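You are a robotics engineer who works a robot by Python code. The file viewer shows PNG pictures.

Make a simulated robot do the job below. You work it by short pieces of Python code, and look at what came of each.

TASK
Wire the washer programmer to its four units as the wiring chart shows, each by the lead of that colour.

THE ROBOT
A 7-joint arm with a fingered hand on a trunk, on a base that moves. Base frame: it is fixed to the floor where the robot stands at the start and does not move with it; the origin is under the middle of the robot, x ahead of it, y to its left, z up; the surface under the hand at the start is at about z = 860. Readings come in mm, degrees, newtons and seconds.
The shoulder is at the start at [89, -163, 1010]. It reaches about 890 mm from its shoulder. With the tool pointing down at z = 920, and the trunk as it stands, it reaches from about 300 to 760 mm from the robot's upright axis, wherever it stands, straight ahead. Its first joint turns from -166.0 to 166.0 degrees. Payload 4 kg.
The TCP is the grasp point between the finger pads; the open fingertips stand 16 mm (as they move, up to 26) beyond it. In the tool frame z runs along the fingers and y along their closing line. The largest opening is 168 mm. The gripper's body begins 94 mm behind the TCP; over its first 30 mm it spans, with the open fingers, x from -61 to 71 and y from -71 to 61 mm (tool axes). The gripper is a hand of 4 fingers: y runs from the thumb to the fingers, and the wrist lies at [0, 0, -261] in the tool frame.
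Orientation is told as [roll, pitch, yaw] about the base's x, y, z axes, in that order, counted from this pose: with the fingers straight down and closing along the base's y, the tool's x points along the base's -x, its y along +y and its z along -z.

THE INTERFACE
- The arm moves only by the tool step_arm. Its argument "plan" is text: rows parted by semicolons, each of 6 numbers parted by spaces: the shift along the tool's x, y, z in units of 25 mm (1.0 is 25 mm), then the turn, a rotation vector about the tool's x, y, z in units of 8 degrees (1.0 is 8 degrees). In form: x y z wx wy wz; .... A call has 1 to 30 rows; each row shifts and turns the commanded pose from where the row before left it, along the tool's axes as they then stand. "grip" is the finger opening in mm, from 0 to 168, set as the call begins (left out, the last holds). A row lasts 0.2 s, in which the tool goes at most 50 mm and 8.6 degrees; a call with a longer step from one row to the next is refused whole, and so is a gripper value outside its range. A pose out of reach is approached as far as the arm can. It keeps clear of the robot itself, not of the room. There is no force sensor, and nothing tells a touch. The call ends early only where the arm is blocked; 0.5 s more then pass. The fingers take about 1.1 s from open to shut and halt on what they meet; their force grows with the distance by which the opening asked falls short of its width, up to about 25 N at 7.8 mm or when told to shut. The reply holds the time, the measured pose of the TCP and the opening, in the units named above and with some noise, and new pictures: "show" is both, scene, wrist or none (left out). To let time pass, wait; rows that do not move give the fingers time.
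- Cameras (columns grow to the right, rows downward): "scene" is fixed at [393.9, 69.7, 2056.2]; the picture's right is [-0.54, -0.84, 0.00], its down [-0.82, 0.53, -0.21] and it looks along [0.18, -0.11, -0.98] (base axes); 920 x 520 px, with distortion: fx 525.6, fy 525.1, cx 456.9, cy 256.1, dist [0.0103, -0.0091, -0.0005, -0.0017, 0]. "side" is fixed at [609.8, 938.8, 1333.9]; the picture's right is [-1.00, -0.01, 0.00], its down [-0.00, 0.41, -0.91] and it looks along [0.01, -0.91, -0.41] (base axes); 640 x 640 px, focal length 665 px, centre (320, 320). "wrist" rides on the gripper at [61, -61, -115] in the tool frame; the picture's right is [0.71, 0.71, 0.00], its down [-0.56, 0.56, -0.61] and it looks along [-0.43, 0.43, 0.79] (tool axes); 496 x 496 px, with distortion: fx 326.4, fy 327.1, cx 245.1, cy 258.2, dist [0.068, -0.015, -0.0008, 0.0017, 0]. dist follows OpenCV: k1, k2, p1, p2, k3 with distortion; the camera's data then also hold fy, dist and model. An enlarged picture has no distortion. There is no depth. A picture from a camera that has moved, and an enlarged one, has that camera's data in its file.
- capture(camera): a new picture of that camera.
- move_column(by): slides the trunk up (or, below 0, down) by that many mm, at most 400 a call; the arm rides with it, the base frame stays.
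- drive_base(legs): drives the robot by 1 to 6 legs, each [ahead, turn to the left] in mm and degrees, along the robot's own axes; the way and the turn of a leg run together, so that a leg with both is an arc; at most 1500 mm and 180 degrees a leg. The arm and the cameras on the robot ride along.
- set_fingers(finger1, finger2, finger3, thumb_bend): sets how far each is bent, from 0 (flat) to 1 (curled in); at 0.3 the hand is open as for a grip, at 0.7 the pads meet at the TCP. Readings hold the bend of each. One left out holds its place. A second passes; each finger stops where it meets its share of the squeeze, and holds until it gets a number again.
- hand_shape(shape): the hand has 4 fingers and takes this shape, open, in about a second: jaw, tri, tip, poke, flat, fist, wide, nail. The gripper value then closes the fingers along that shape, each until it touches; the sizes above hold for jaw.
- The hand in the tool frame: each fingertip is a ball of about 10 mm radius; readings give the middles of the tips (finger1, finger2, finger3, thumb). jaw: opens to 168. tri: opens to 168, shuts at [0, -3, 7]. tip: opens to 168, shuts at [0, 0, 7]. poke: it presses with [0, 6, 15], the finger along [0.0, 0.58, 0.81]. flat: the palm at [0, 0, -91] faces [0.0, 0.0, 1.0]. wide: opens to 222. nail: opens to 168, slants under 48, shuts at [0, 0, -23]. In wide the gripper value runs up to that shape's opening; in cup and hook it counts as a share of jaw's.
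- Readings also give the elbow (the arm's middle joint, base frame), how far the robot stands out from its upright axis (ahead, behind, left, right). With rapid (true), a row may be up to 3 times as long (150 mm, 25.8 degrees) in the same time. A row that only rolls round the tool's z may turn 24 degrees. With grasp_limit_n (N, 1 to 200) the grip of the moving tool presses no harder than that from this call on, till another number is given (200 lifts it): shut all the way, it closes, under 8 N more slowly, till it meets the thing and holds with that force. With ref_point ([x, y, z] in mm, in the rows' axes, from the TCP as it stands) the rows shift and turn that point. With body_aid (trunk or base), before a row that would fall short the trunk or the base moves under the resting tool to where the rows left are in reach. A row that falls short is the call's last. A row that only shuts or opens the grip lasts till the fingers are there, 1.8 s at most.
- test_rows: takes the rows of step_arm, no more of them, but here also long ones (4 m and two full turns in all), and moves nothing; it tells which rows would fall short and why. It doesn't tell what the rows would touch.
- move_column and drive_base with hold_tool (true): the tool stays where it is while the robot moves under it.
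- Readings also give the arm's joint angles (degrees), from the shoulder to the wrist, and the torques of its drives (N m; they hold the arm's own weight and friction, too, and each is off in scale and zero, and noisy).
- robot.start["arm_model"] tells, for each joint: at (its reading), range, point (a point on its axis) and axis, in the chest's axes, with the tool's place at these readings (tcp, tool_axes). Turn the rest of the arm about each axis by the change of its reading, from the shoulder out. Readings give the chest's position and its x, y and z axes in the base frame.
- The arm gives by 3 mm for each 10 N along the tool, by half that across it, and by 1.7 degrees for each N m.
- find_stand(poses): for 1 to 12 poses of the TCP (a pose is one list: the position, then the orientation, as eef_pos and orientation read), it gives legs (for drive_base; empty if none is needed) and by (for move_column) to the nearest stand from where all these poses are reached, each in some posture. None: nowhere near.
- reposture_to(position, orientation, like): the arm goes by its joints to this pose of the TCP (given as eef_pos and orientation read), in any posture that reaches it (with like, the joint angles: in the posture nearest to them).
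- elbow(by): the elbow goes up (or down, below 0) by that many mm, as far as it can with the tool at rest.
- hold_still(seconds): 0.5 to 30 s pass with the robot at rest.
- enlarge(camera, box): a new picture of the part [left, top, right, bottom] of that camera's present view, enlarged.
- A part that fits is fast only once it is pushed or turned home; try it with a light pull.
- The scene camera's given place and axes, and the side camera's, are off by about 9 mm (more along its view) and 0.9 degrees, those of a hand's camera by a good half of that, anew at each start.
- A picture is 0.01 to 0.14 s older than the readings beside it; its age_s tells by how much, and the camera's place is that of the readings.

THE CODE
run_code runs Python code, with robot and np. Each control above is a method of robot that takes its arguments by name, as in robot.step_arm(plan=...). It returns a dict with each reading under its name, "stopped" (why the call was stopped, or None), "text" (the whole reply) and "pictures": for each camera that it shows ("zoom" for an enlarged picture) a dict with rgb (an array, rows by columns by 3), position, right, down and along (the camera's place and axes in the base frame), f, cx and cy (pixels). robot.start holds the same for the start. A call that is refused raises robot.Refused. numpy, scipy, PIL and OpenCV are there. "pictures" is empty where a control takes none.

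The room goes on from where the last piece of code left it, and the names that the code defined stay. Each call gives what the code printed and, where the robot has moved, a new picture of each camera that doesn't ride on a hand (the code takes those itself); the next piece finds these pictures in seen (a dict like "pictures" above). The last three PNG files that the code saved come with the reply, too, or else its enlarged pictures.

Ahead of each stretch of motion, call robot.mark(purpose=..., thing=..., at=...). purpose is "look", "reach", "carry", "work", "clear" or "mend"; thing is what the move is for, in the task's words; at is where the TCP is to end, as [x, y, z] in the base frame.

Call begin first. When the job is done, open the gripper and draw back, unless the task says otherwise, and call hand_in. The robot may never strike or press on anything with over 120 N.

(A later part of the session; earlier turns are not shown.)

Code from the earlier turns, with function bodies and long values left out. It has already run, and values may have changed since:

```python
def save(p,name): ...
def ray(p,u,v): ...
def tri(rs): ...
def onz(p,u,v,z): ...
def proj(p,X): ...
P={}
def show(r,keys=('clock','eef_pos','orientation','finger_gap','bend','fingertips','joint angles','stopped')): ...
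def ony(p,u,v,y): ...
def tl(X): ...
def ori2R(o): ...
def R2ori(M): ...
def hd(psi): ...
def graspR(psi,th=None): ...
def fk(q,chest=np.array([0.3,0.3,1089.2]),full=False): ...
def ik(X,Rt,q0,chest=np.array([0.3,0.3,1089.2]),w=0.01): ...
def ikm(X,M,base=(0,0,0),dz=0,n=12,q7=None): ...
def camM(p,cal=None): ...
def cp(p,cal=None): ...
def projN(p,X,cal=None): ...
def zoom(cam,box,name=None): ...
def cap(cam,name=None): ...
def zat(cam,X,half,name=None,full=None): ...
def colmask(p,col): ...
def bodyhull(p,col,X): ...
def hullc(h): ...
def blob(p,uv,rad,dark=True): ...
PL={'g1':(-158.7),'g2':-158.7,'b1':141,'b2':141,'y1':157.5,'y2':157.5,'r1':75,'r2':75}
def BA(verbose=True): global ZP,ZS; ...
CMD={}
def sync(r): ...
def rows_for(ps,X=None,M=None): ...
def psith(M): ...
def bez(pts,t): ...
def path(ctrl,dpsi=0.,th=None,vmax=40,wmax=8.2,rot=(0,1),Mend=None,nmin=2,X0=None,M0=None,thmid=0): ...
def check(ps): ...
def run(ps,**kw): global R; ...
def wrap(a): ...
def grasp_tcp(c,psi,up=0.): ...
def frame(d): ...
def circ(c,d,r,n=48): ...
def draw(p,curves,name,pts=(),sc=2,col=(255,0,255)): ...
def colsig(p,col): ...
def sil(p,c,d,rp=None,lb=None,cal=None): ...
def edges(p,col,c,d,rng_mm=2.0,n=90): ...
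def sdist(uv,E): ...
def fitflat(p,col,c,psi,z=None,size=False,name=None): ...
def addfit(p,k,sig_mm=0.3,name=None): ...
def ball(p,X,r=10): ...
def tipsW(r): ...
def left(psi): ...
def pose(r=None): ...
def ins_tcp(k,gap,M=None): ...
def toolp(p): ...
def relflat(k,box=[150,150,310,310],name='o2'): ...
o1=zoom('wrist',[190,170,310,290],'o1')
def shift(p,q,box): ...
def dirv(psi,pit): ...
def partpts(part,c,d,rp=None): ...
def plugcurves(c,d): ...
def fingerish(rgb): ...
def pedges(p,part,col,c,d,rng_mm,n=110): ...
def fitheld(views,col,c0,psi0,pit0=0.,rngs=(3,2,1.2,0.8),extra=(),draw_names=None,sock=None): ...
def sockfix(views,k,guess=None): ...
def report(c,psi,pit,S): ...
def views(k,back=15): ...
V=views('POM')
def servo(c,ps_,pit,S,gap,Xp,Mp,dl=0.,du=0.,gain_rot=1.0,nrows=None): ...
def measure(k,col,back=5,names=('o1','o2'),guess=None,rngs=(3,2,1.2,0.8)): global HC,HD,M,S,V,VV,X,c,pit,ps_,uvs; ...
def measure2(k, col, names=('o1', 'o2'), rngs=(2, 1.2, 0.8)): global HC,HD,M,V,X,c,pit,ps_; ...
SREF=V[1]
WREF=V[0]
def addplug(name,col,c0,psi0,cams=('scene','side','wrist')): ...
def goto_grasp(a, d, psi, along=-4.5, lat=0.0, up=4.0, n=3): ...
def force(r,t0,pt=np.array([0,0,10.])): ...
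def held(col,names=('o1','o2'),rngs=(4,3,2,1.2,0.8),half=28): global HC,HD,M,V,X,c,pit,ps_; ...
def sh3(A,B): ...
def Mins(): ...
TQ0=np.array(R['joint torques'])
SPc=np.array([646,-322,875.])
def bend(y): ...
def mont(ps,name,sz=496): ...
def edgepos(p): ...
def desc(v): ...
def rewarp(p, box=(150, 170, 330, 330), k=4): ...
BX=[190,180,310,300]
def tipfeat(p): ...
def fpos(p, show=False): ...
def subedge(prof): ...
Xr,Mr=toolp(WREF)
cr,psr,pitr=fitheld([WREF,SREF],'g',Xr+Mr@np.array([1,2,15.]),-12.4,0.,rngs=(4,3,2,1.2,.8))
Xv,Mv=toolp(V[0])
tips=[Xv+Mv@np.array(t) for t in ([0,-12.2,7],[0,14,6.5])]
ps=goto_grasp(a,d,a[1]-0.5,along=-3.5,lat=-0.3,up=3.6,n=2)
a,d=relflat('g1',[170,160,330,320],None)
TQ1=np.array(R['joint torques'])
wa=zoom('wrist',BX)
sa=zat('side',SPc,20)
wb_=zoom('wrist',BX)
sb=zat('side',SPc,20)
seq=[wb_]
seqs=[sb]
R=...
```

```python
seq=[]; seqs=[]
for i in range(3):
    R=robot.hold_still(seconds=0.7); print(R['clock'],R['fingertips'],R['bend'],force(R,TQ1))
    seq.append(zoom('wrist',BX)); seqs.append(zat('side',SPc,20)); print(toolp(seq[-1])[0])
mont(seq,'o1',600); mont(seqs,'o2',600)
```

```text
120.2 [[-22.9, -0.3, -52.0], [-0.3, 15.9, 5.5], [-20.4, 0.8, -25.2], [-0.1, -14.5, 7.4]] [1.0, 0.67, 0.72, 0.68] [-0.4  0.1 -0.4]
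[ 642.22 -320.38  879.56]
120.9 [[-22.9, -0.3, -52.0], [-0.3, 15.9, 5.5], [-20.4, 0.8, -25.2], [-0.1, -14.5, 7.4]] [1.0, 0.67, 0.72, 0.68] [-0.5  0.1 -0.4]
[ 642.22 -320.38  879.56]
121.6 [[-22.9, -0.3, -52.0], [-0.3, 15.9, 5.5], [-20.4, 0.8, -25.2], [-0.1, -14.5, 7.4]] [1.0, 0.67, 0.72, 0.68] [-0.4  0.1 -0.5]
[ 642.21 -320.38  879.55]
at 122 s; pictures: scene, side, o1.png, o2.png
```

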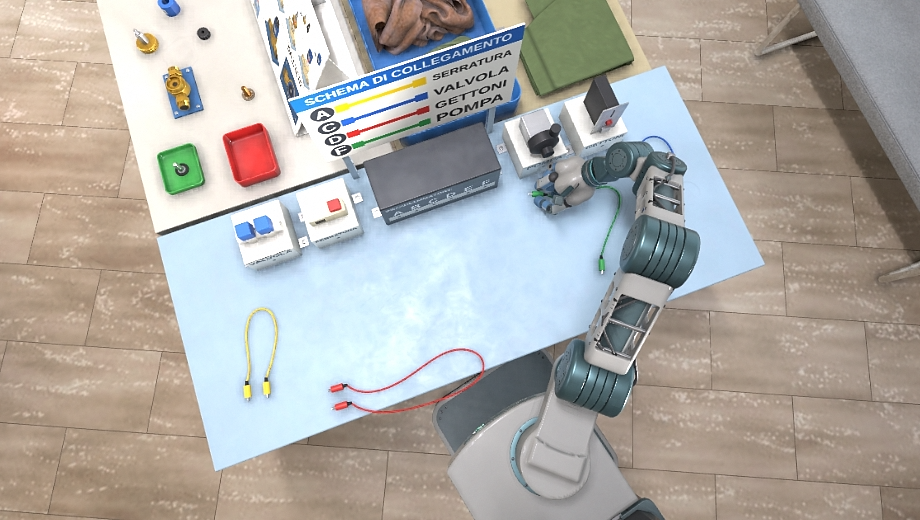

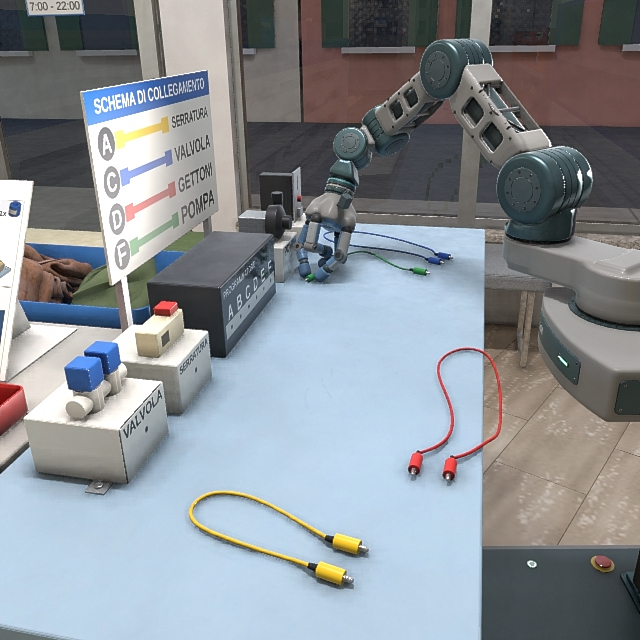

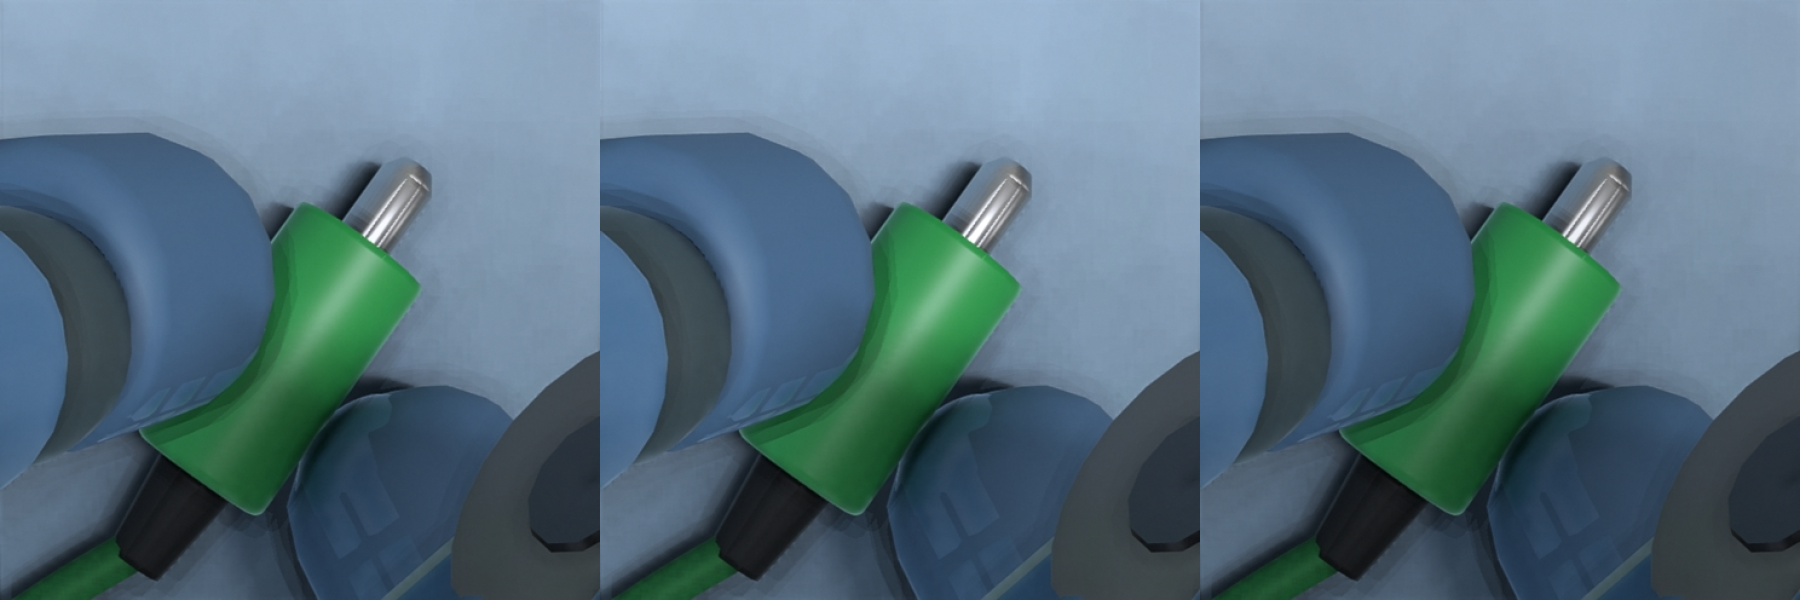

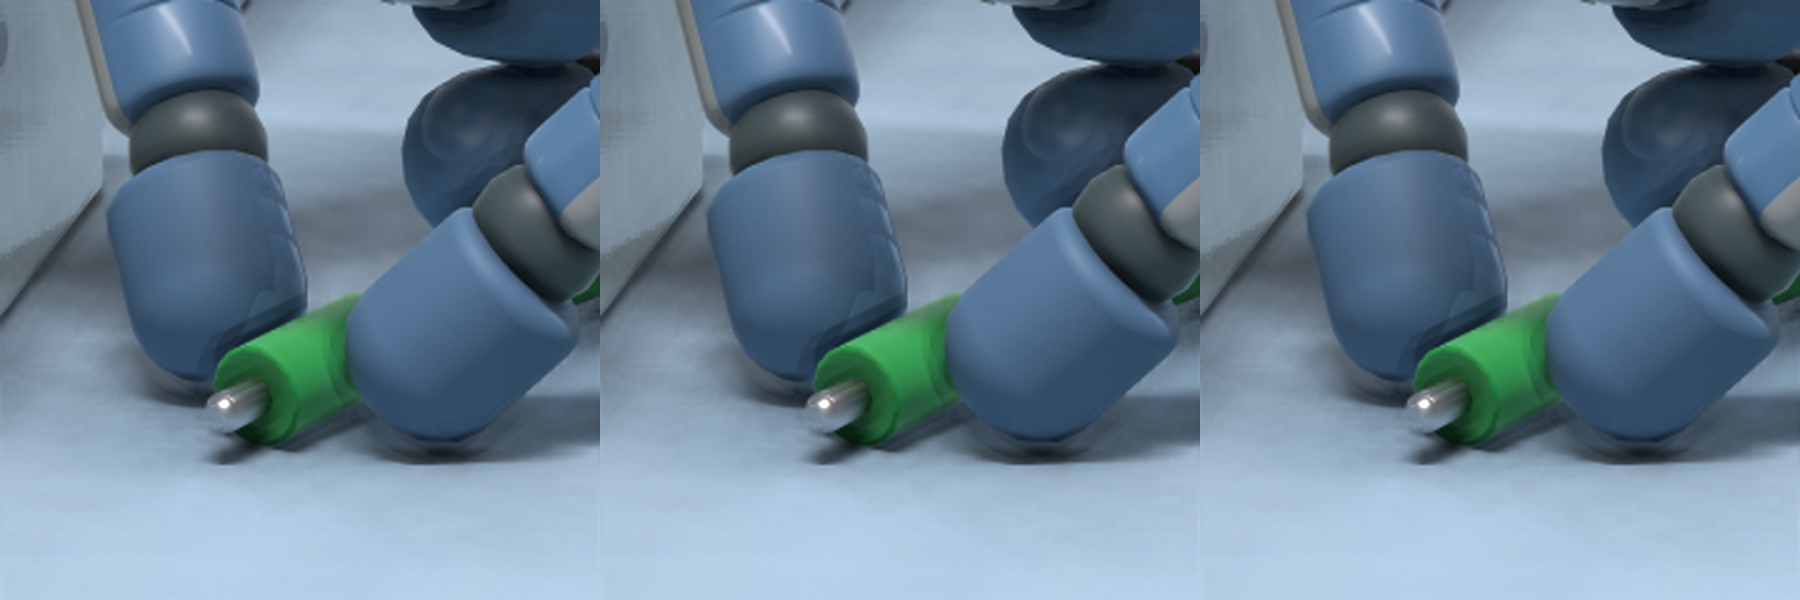

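```python
robot.mark(purpose='carry',thing='green lead plug',at=(CMD['X']+[0,0,6]).tolist())
run([(CMD['X']+[0,0,6.],CMD['M'])]); print(R['fingertips'])
seq=[zoom('wrist',BX)]; seqs=[zat('side',SPc,20)]
for i in range(2):
    R=robot.hold_still(seconds=0.5); print(R['clock'],R['fingertips'],R['bend'])
    seq.append(zoom('wrist',BX)); seqs.append(zat('side',SPc,20)); print(toolp(seq[-1])[0])
mont(seq,'o1',600); mont(seqs,'o2',600)
```

```text
t 122.2 pos [640.9, -318.8, 884.9] err [-1.17, 0.29, 0.45] [-0.21, 0.05, 0.13] q [52.7, -0.2, 41.8, 91.5, -46.7, 45.8, 18.7] stopped None
[[-22.9, -0.3, -52.0], [-0.3, 15.9, 5.5], [-20.4, 0.8, -25.2], [-0.1, -14.5, 7.4]]
122.7 [[-22.9, -0.3, -52.0], [-0.3, 15.9, 5.5], [-20.4, 0.8, -25.2], [-0.1, -14.5, 7.4]] [1.0, 0.67, 0.72, 0.68]
[ 641.37 -319.59  885.78]
123.2 [[-22.9, -0.3, -52.0], [-0.3, 15.9, 5.5], [-20.4, 0.8, -25.2], [-0.1, -14.5, 7.4]] [1.0, 0.67, 0.72, 0.68]
[ 641.25 -319.6   885.78]
at 123 s; pictures: scene, side, o1.png, o2.png
```

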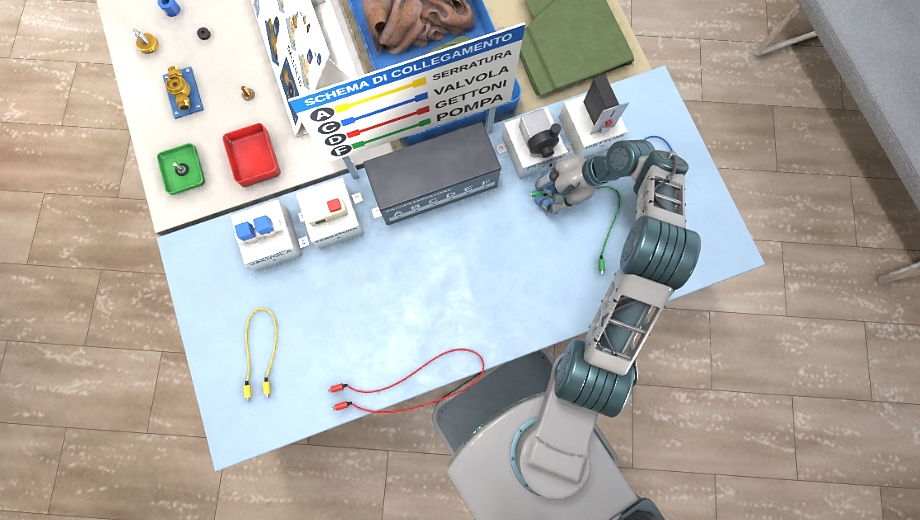

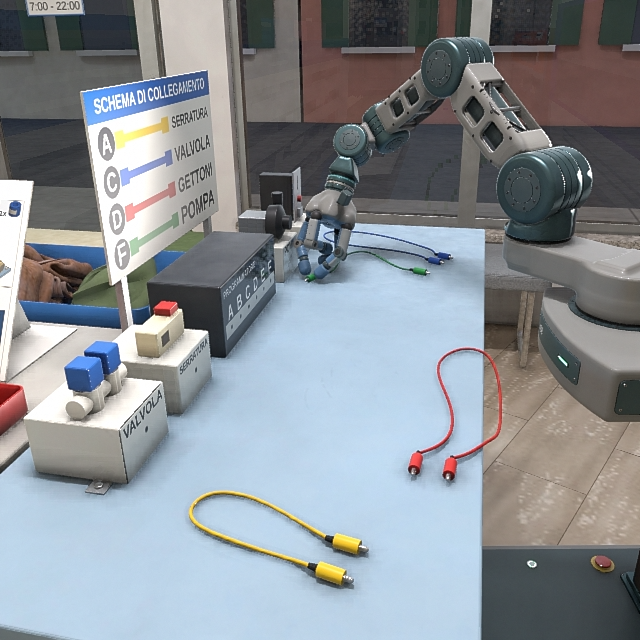

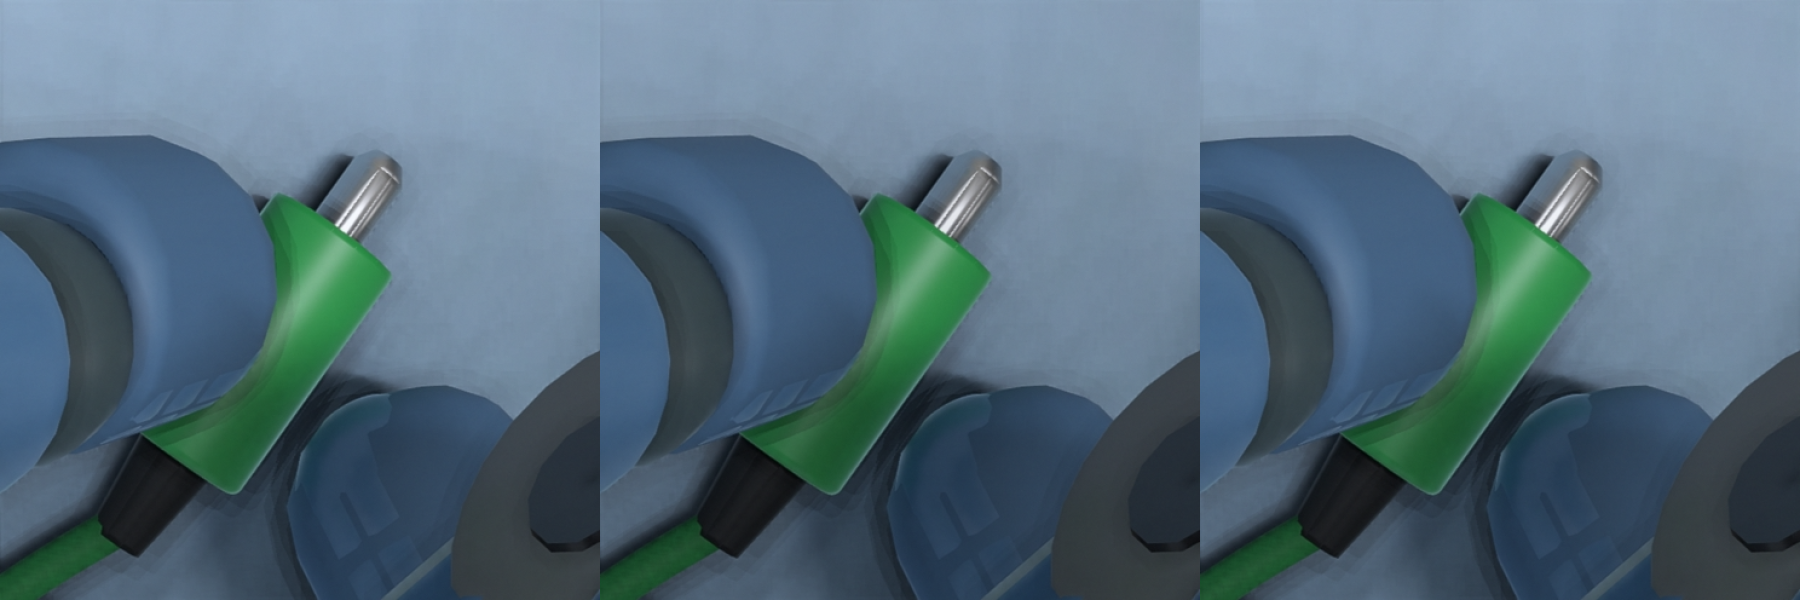

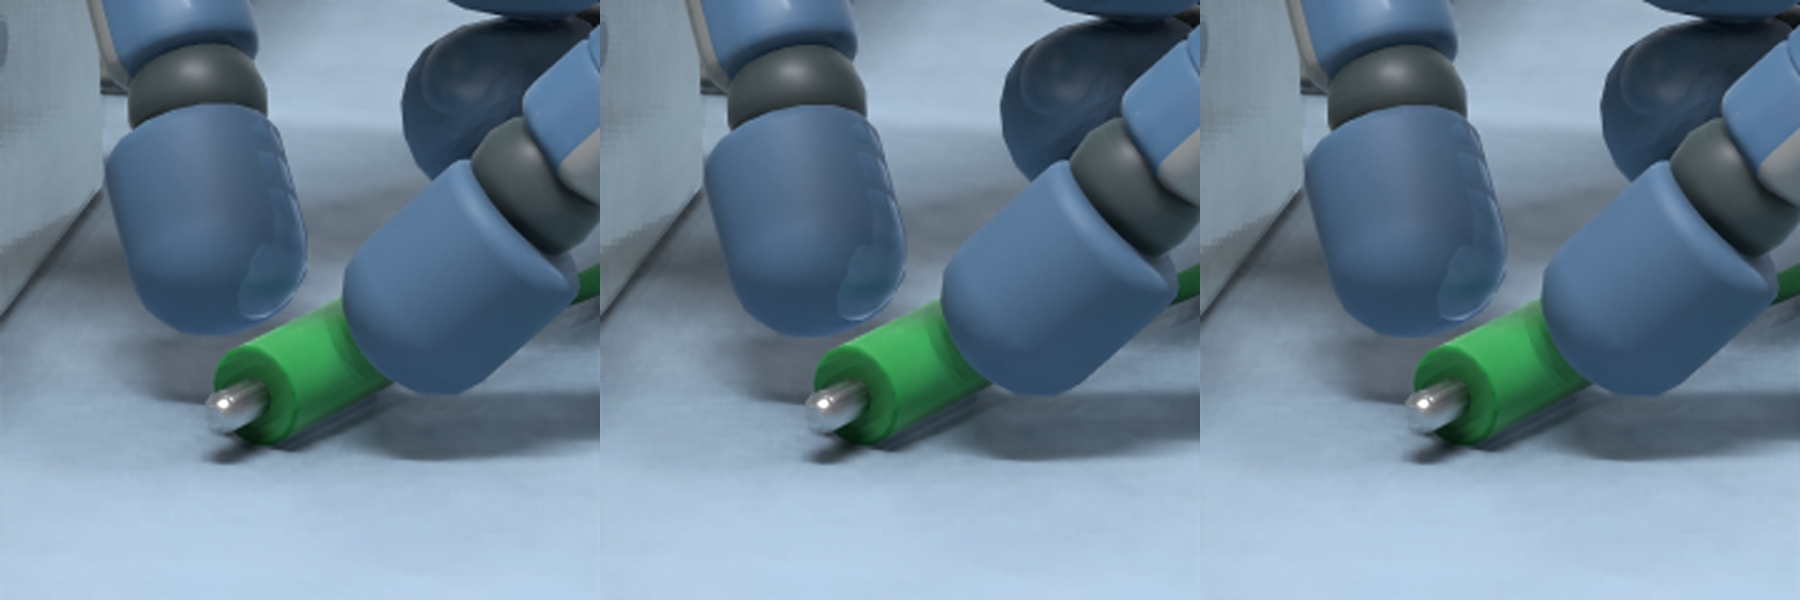

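```python
robot.mark(purpose='mend',thing='green lead plug',at=(CMD['X']+[0,0,-6]).tolist())
a,d=relflat('g1',[170,160,330,320],None); P['g1']=a[0]; PL['g1']=a[1]
run([(CMD['X']+[0,0,-6.2],CMD['M'])],grasp_limit_n=200); print(R['fingertips'],force(R,TQ0))
TQ1=np.array(R['joint torques'])
wa=zoom('wrist',BX); sa=zat('side',SPc,20)
R=robot.set_fingers(finger2=0.6925,thumb_bend=0.6925); print(R['clock'],R['fingertips'],R['bend'],force(R,TQ1))
wb_=zoom('wrist',BX); sb=zat('side',SPc,20); print(toolp(wb_)[0])
R=robot.hold_still(seconds=0.5); print(R['clock'],R['fingertips'],R['bend'],force(R,TQ1))
wc=zoom('wrist',BX); sc_=zat('side',SPc,20); print(toolp(wc)[0])
mont([wa,wb_,wc],'o1',600); mont([sa,sb,sc_],'o2',600)
```

```text
g1 [ 644.95 -314.41  869.27] 54.6 (60, 0.033287535687383615) pinch rel: along -2.7 left -0.1 up 10.5 psi tool 53.6 tcp [ 641.25 -319.6   885.78]
t 123.7 pos [640.0, -319.9, 879.0] err [-2.07, -0.81, 0.75] [-0.13, -0.01, 0.13] q [52.7, -0.2, 42.6, 91.6, -46.1, 45.2, 17.9] stopped None
[[-22.9, -0.3, -52.0], [-0.3, 15.9, 5.5], [-20.4, 0.8, -25.2], [-0.1, -14.5, 7.4]] [0.1 0.3 1. ]
125.0 [[-22.9, -0.3, -52.0], [-0.3, 9.4, 6.3], [-20.4, 0.8, -25.2], [-0.6, -18.4, 7.2]] [1.0, 0.7, 0.72, 0.66] [-0.9 -0.1  1.5]
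[ 640.84 -319.87  879.59]
126.1 [[-22.9, -0.3, -52.0], [0.0, 10.5, 8.4], [-20.4, 0.8, -25.2], [0.0, -18.0, 5.6]] [1.0, 0.69, 0.72, 0.65] [ 1.6 -0.6  1.4]
[ 640.47 -320.18  879.87]
at 127 s; pictures: scene, side, o1.png, o2.png
```

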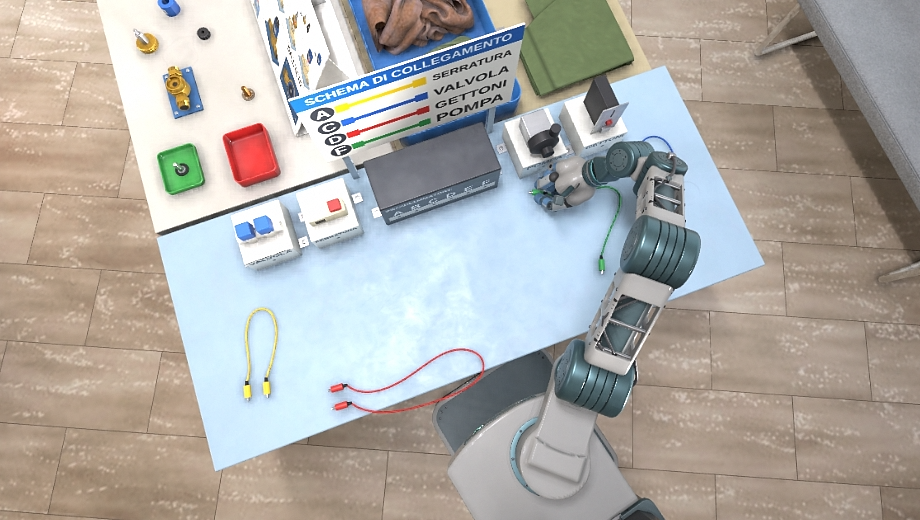

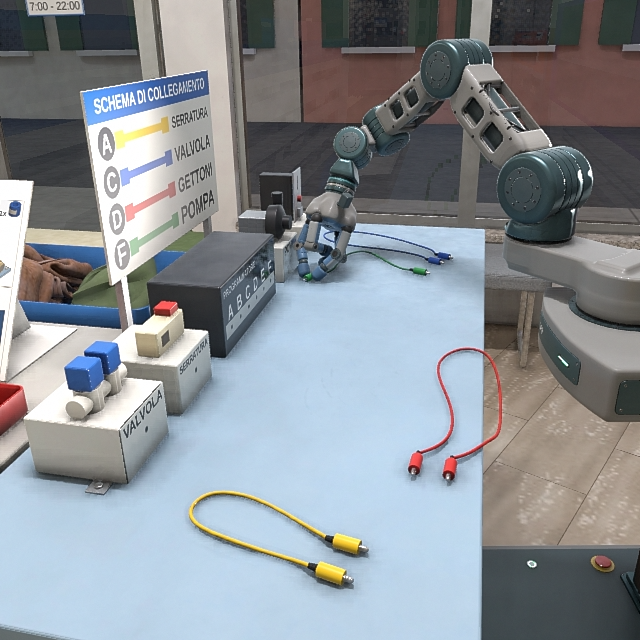

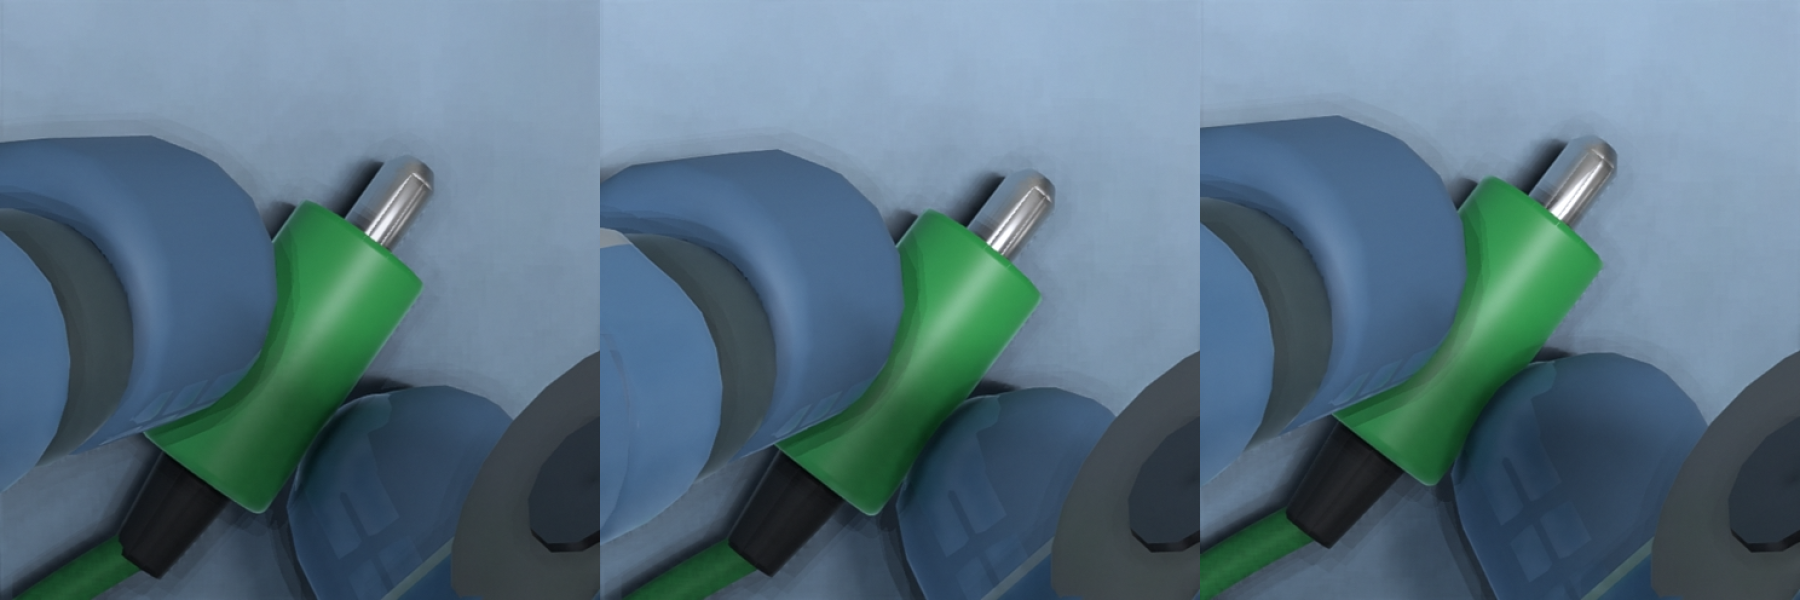

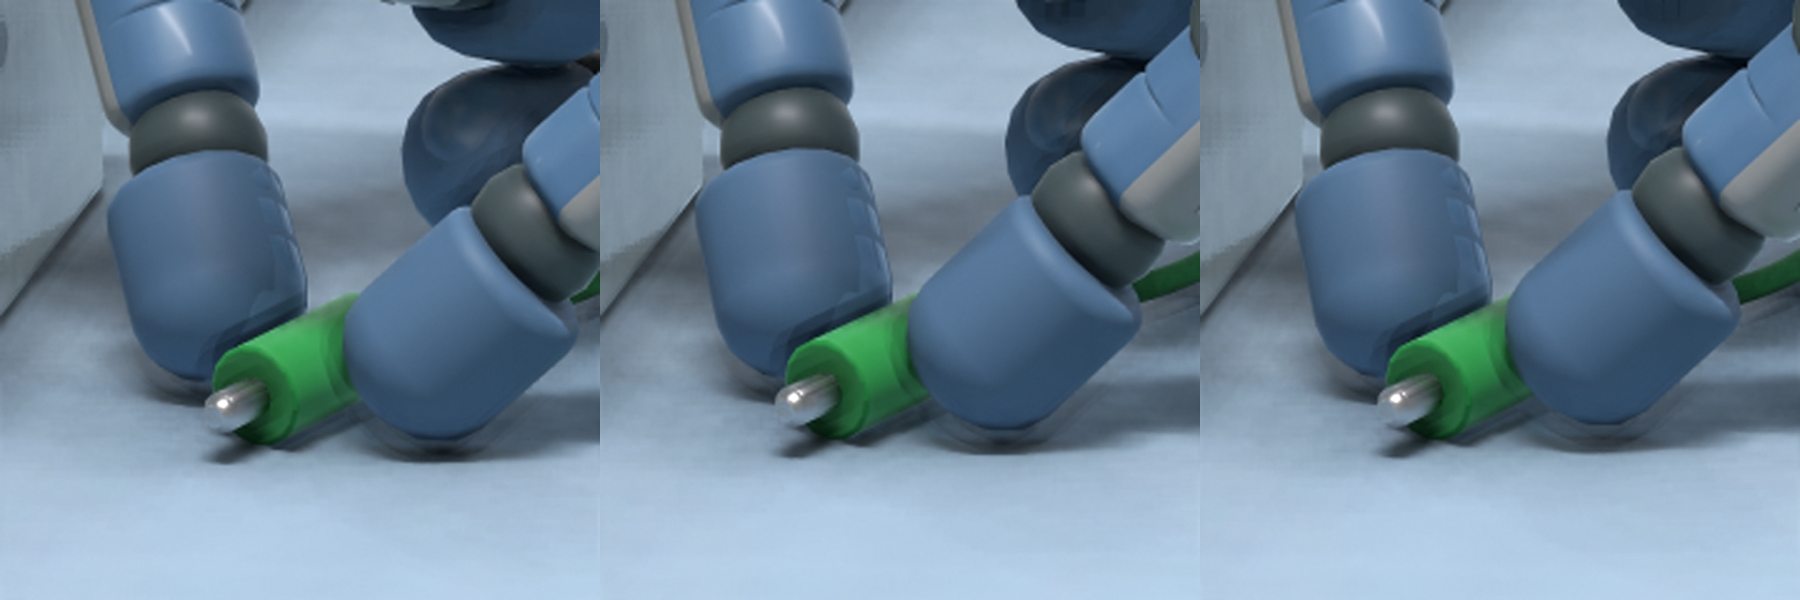

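```python
for i in range(6):
    R=robot.hold_still(seconds=0.5); print(R['clock'],R['fingertips'][1],R['fingertips'][3],R['bend'],force(R,TQ1))
r_=robot.capture(camera='wrist'); print({k:v for k,v in r_.items() if k not in('pictures',)})
```

```text
127.3 [-0.1, 9.7, 6.4] [0.0, -18.0, 5.6] [1.0, 0.7, 0.72, 0.65] [ 1.4 -0.5  0.1]
127.8 [-0.3, 9.4, 5.7] [0.1, -18.0, 6.8] [1.0, 0.7, 0.72, 0.66] [ 0.7 -0.4  0.1]
128.3 [-0.3, 9.4, 5.7] [0.1, -18.0, 6.8] [1.0, 0.7, 0.72, 0.66] [ 0.6 -0.5  0.3]
128.8 [-0.3, 9.4, 5.7] [0.1, -18.0, 6.8] [1.0, 0.7, 0.72, 0.66] [ 0.7 -0.6  0.3]
129.3 [-0.3, 9.4, 5.7] [0.1, -18.0, 6.8] [1.0, 0.7, 0.72, 0.66] [ 0.8 -0.4  0.1]
129.8 [-0.3, 9.4, 5.7] [0.1, -18.0, 6.8] [1.0, 0.7, 0.72, 0.66] [ 0.7 -0.5  0.2]
{'stopped': None, 'text': 'taken', 'taken': ''}
at 130 s; pictures: scene, side
```

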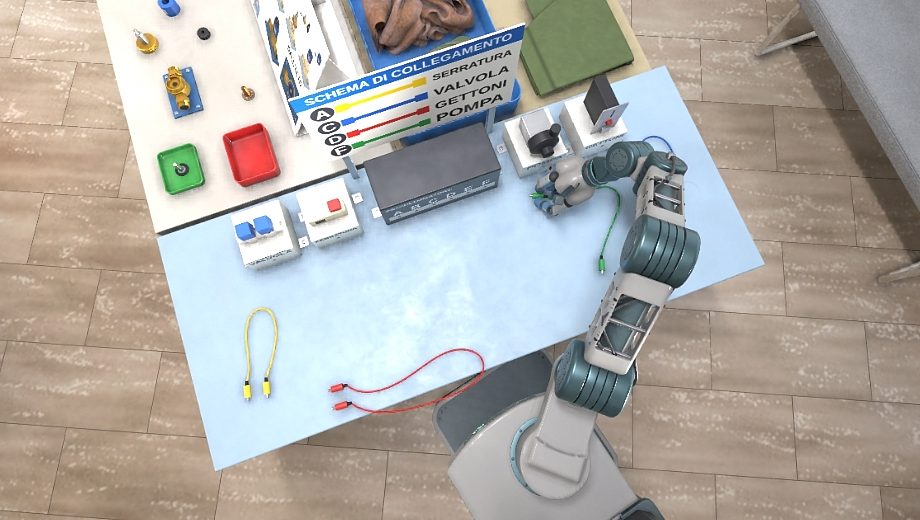

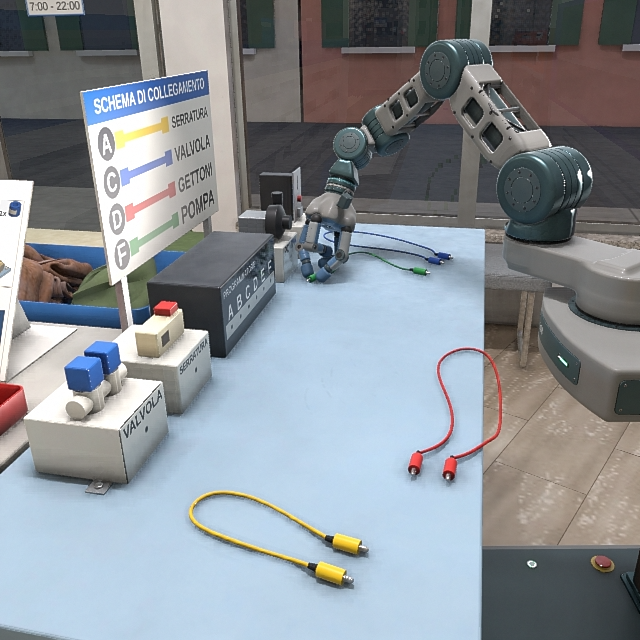

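```python
seq=[zoom('wrist',BX)]; seqs=[zat('side',SPc,20)]
robot.mark(purpose='carry',thing='green lead plug',at=(CMD['X']+[0,0,6]).tolist())
run([(CMD['X']+[0,0,6.],CMD['M'])]); print(R['fingertips'])
seq+=[zoom('wrist',BX)]; seqs+=[zat('side',SPc,20)]
for i in range(1):
    R=robot.hold_still(seconds=0.5); print(R['clock'],R['fingertips'],R['bend'])
    seq.append(zoom('wrist',BX)); seqs.append(zat('side',SPc,20)); print(toolp(seq[-1])[0])
mont(seq,'o1',600); mont(seqs,'o2',600)
```

```text
t 130.4 pos [640.8, -319.6, 883.0] err [-1.27, -0.51, -1.25] [-0.16, 0.12, 0.09] q [52.6, -0.1, 42.0, 91.3, -46.7, 45.9, 18.6] stopped None
[[-22.9, -0.3, -52.0], [0.2, 7.3, 5.5], [-20.4, 0.8, -25.2], [0.0, -16.6, 6.3]]
130.9 [[-22.9, -0.3, -52.0], [0.2, 7.3, 5.5], [-20.4, 0.8, -25.2], [-0.1, -17.3, 7.9]] [1.0, 0.71, 0.72, 0.67]
[ 642.83 -321.16  883.78]
at 131 s; pictures: scene, side, o1.png, o2.png
```

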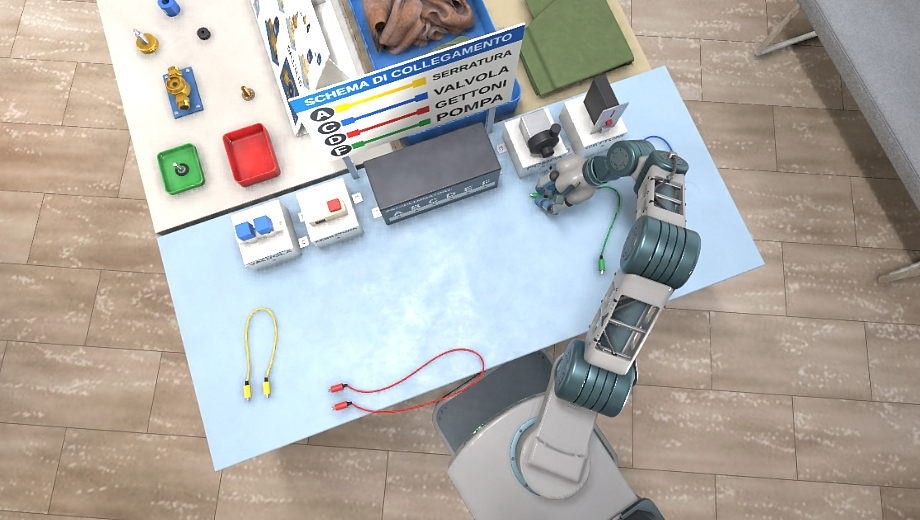

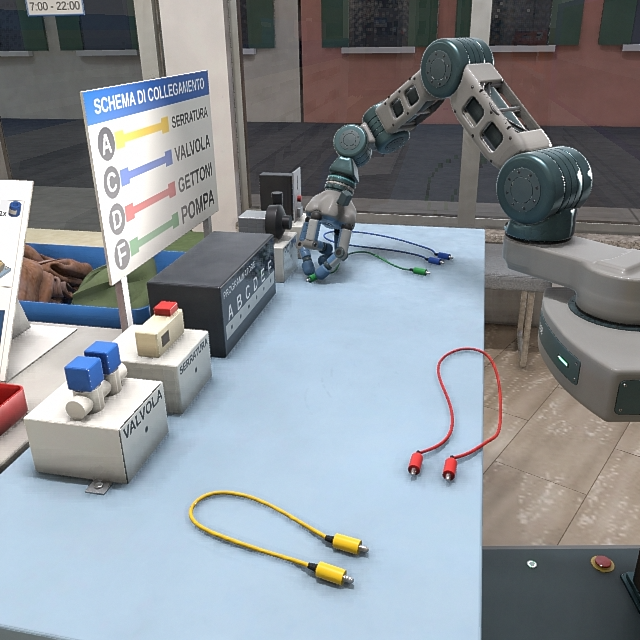

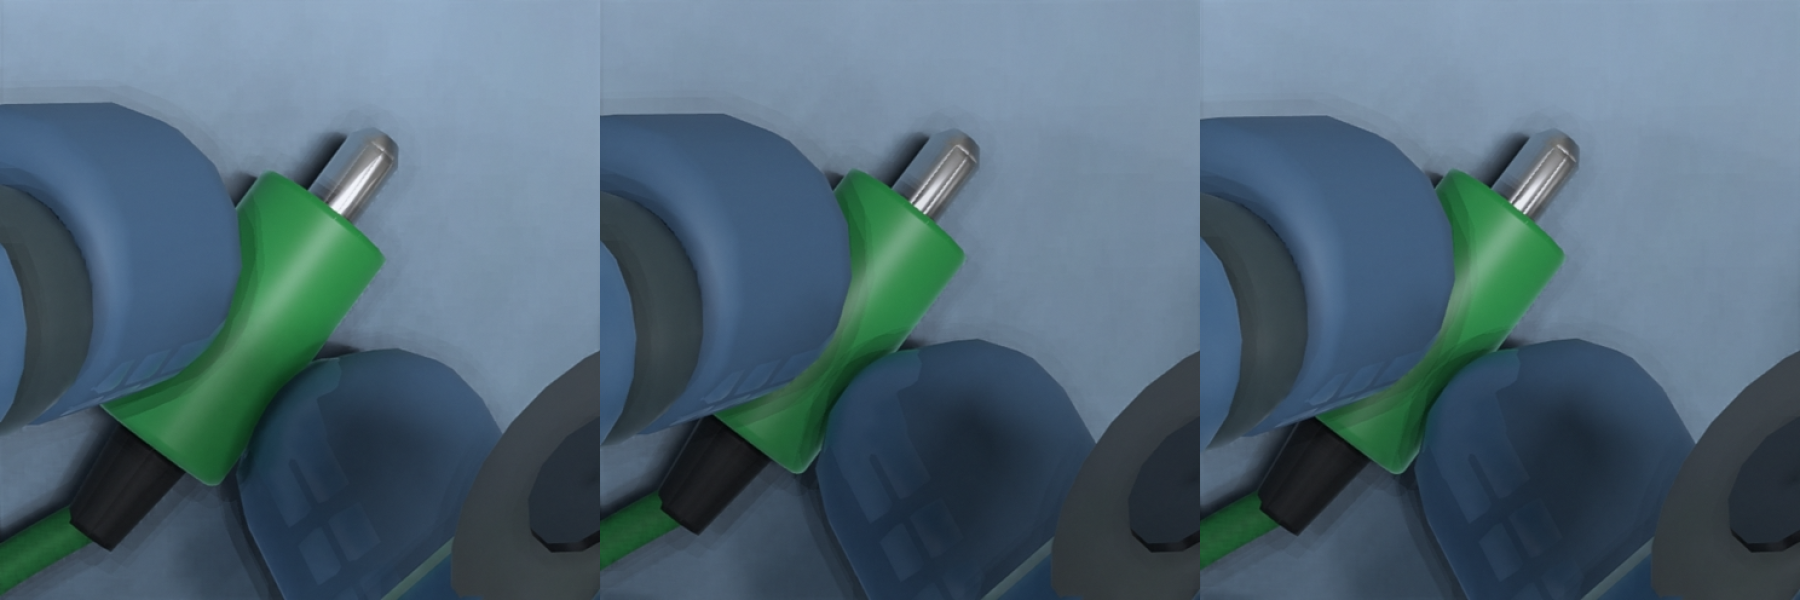

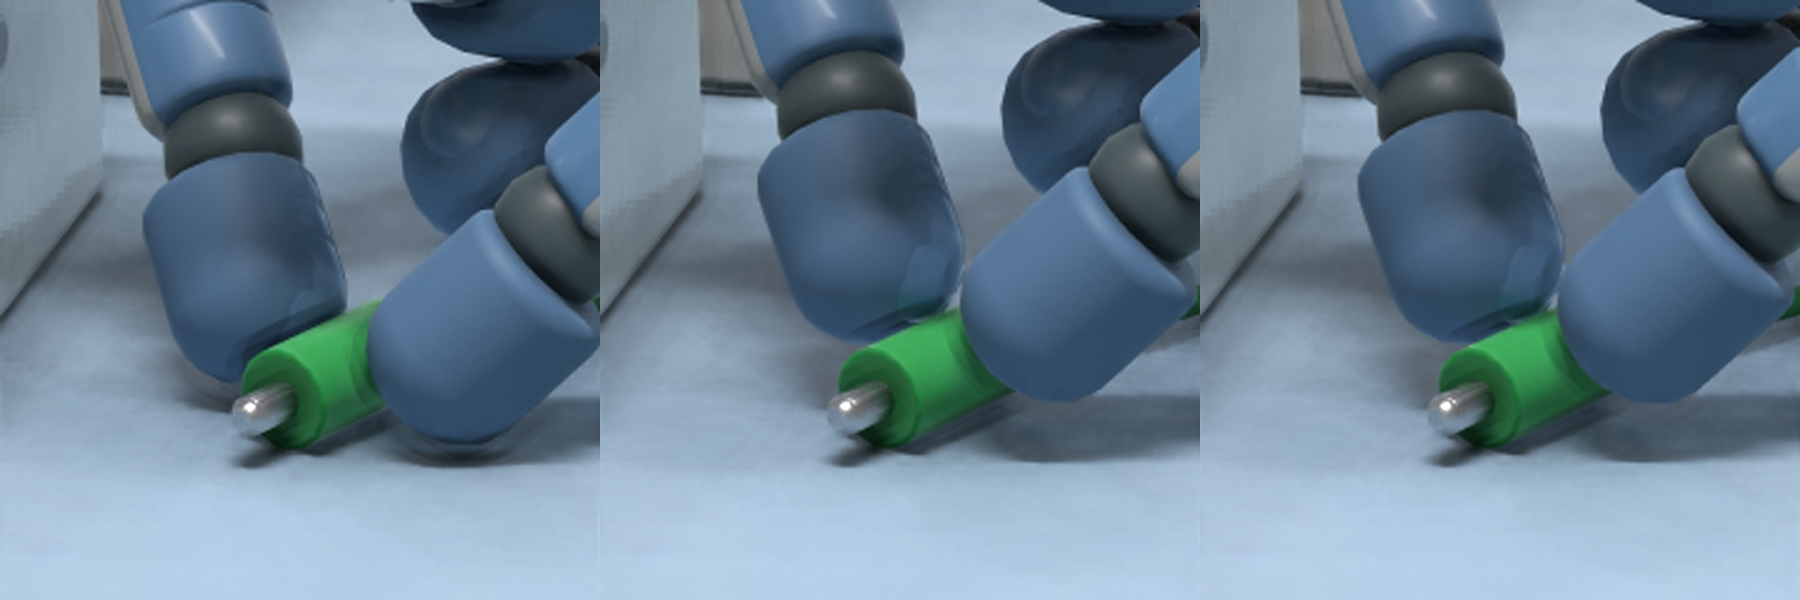

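```python
robot.mark(purpose='mend',thing='green lead plug',at=(CMD['X']+left(53.6)*15+[0,0,2]).tolist())
R=robot.set_fingers(finger2=0.68,thumb_bend=0.6); print(R['fingertips'])
PR=[]
def snap():
    w=zoom('wrist',[170,160,310,300]); s=zat('side',SPc+[-8,6,0],28); X,M=toolp(w)
    a=fitflat(w,'g',P['g1'],PL['g1']); P['g1']=a[0]; PL['g1']=a[1]
    d=X+M@np.array([0,14,7.])-a[0]
    print('tcp',X,'plug',a[0][:2],round(a[1],1),'f2 rel: along %.2f right %.2f up %.2f'%(d@hd(a[1]),-d@left(a[1]),d[2]),R['fingertips'][1],force(R,TQ0))
    PR.append((w,s,a,d)); return a,d
X,M=toolp(cap('wrist')); P['g1']=X+M@np.array([-1,-5,17.]); P['g1'][2]=ZP; PL['g1']=52
a,d=snap()
```

```text
[[-22.9, -0.3, -52.0], [0.3, 13.0, 6.7], [-20.4, 0.8, -25.2], [-0.2, -29.8, 6.6]]
tcp [ 642.81 -321.18  883.78] plug [ 643.1  -313.77] 53.2 f2 rel: along -2.34 right 18.19 up 8.56 [0.3, 13.0, 6.7] [ 0.5 -0.1 -0.8]
at 132 s; pictures: scene, side, 480_zoom.png, 481_zoom.png
```

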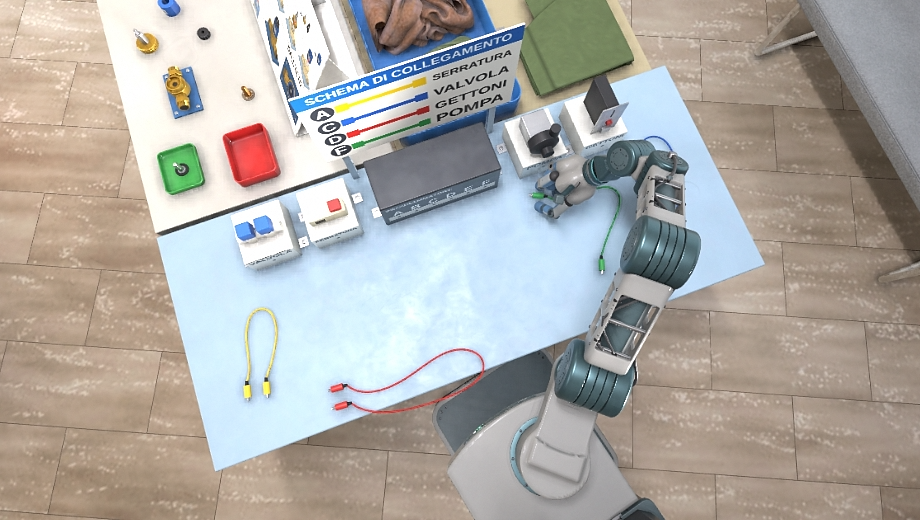

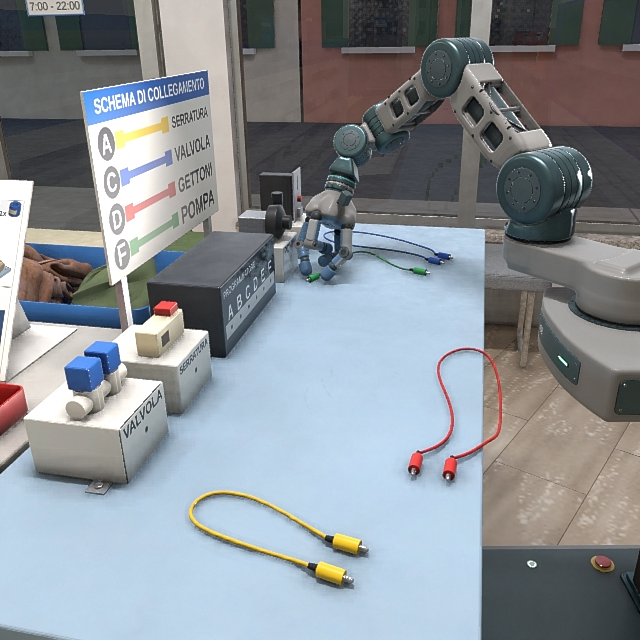

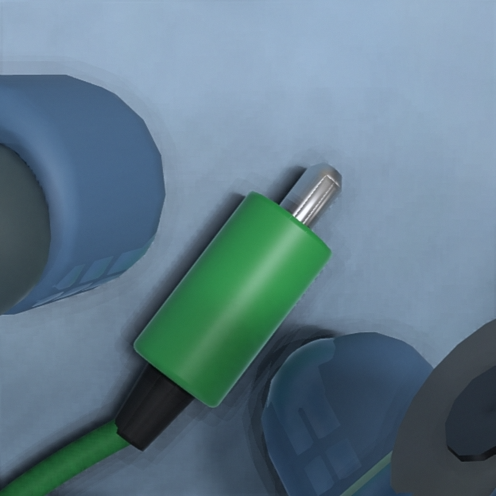

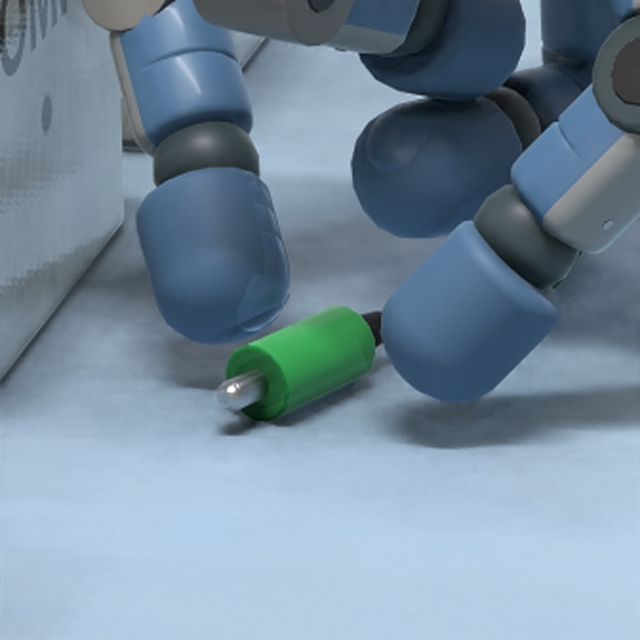

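```python
L=left(53.6)
run([(CMD['X']+L*1+[0,0,-4.0],CMD['M']),(CMD['X']+L*6.5+[0,0,-4.0],CMD['M'])]); a,d=snap()
for dz,dl in((2.2,2.5),(2.0,3.0),(2.0,3.5)):
    run([(CMD['X']+[0,0,dz],CMD['M']),(CMD['X']+L*dl+[0,0,dz],CMD['M'])]); a,d=snap()
mont([p[0] for p in PR[1:]],'o1',480); mont([p[1] for p in PR[1:]],'o2',480)
```

```text
t 132.6 pos [635.0, -314.3, 879.6] err [-1.84, 0.94, -0.65] [-0.13, -0.01, 0.03] q [52.9, -0.3, 41.2, 93.8, -45.6, 44.7, 17.0] stopped None
tcp [ 636.44 -317.07  881.37] plug [ 638.82 -310.78] 56.8 f2 rel: along -3.69 right 15.65 up 6.15 [0.3, 14.6, 6.8] [ 1.4  0.  -0.7]
t 133.7 pos [633.0, -313.0, 882.0] err [-1.83, 0.75, -0.45] [-0.16, 0.12, 0.09] q [53.0, -0.4, 40.2, 95.0, -45.4, 44.6, 16.6] stopped None
tcp [ 634.41 -314.46  883.11] plug [ 637.51 -308.8 ] 58.3 f2 rel: along -3.94 right 14.60 up 7.91 [0.3, 14.6, 6.8] [ 1.4 -0.3 -1.3]
t 134.6 pos [631.1, -312.0, 884.4] err [-1.31, -0.03, -0.05] [-0.21, 0.05, 0.03] q [53.1, -0.5, 39.4, 96.1, -45.2, 44.4, 16.4] stopped None
tcp [ 631.99 -313.01  885.29] plug [ 636.37 -308.94] 58.4 f2 rel: along -3.24 right 12.67 up 10.09 [0.3, 14.6, 6.8] [ 0.7 -0.2  0.1]
t 135.5 pos [627.5, -309.0, 886.3] err [-2.09, 0.9, -0.15] [-0.21, 0.05, 0.03] q [53.2, -0.5, 38.5, 97.2, -45.1, 44.3, 16.1] stopped None
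tcp [ 628.74 -311.82  886.95] plug [ 635.38 -309.34] 58.5 f2 rel: along -3.12 right 9.92 up 11.78 [0.3, 14.6, 6.8] [ 0.3 -0.4  0.5]
at 136 s; pictures: scene, side, o1.png, o2.png
```

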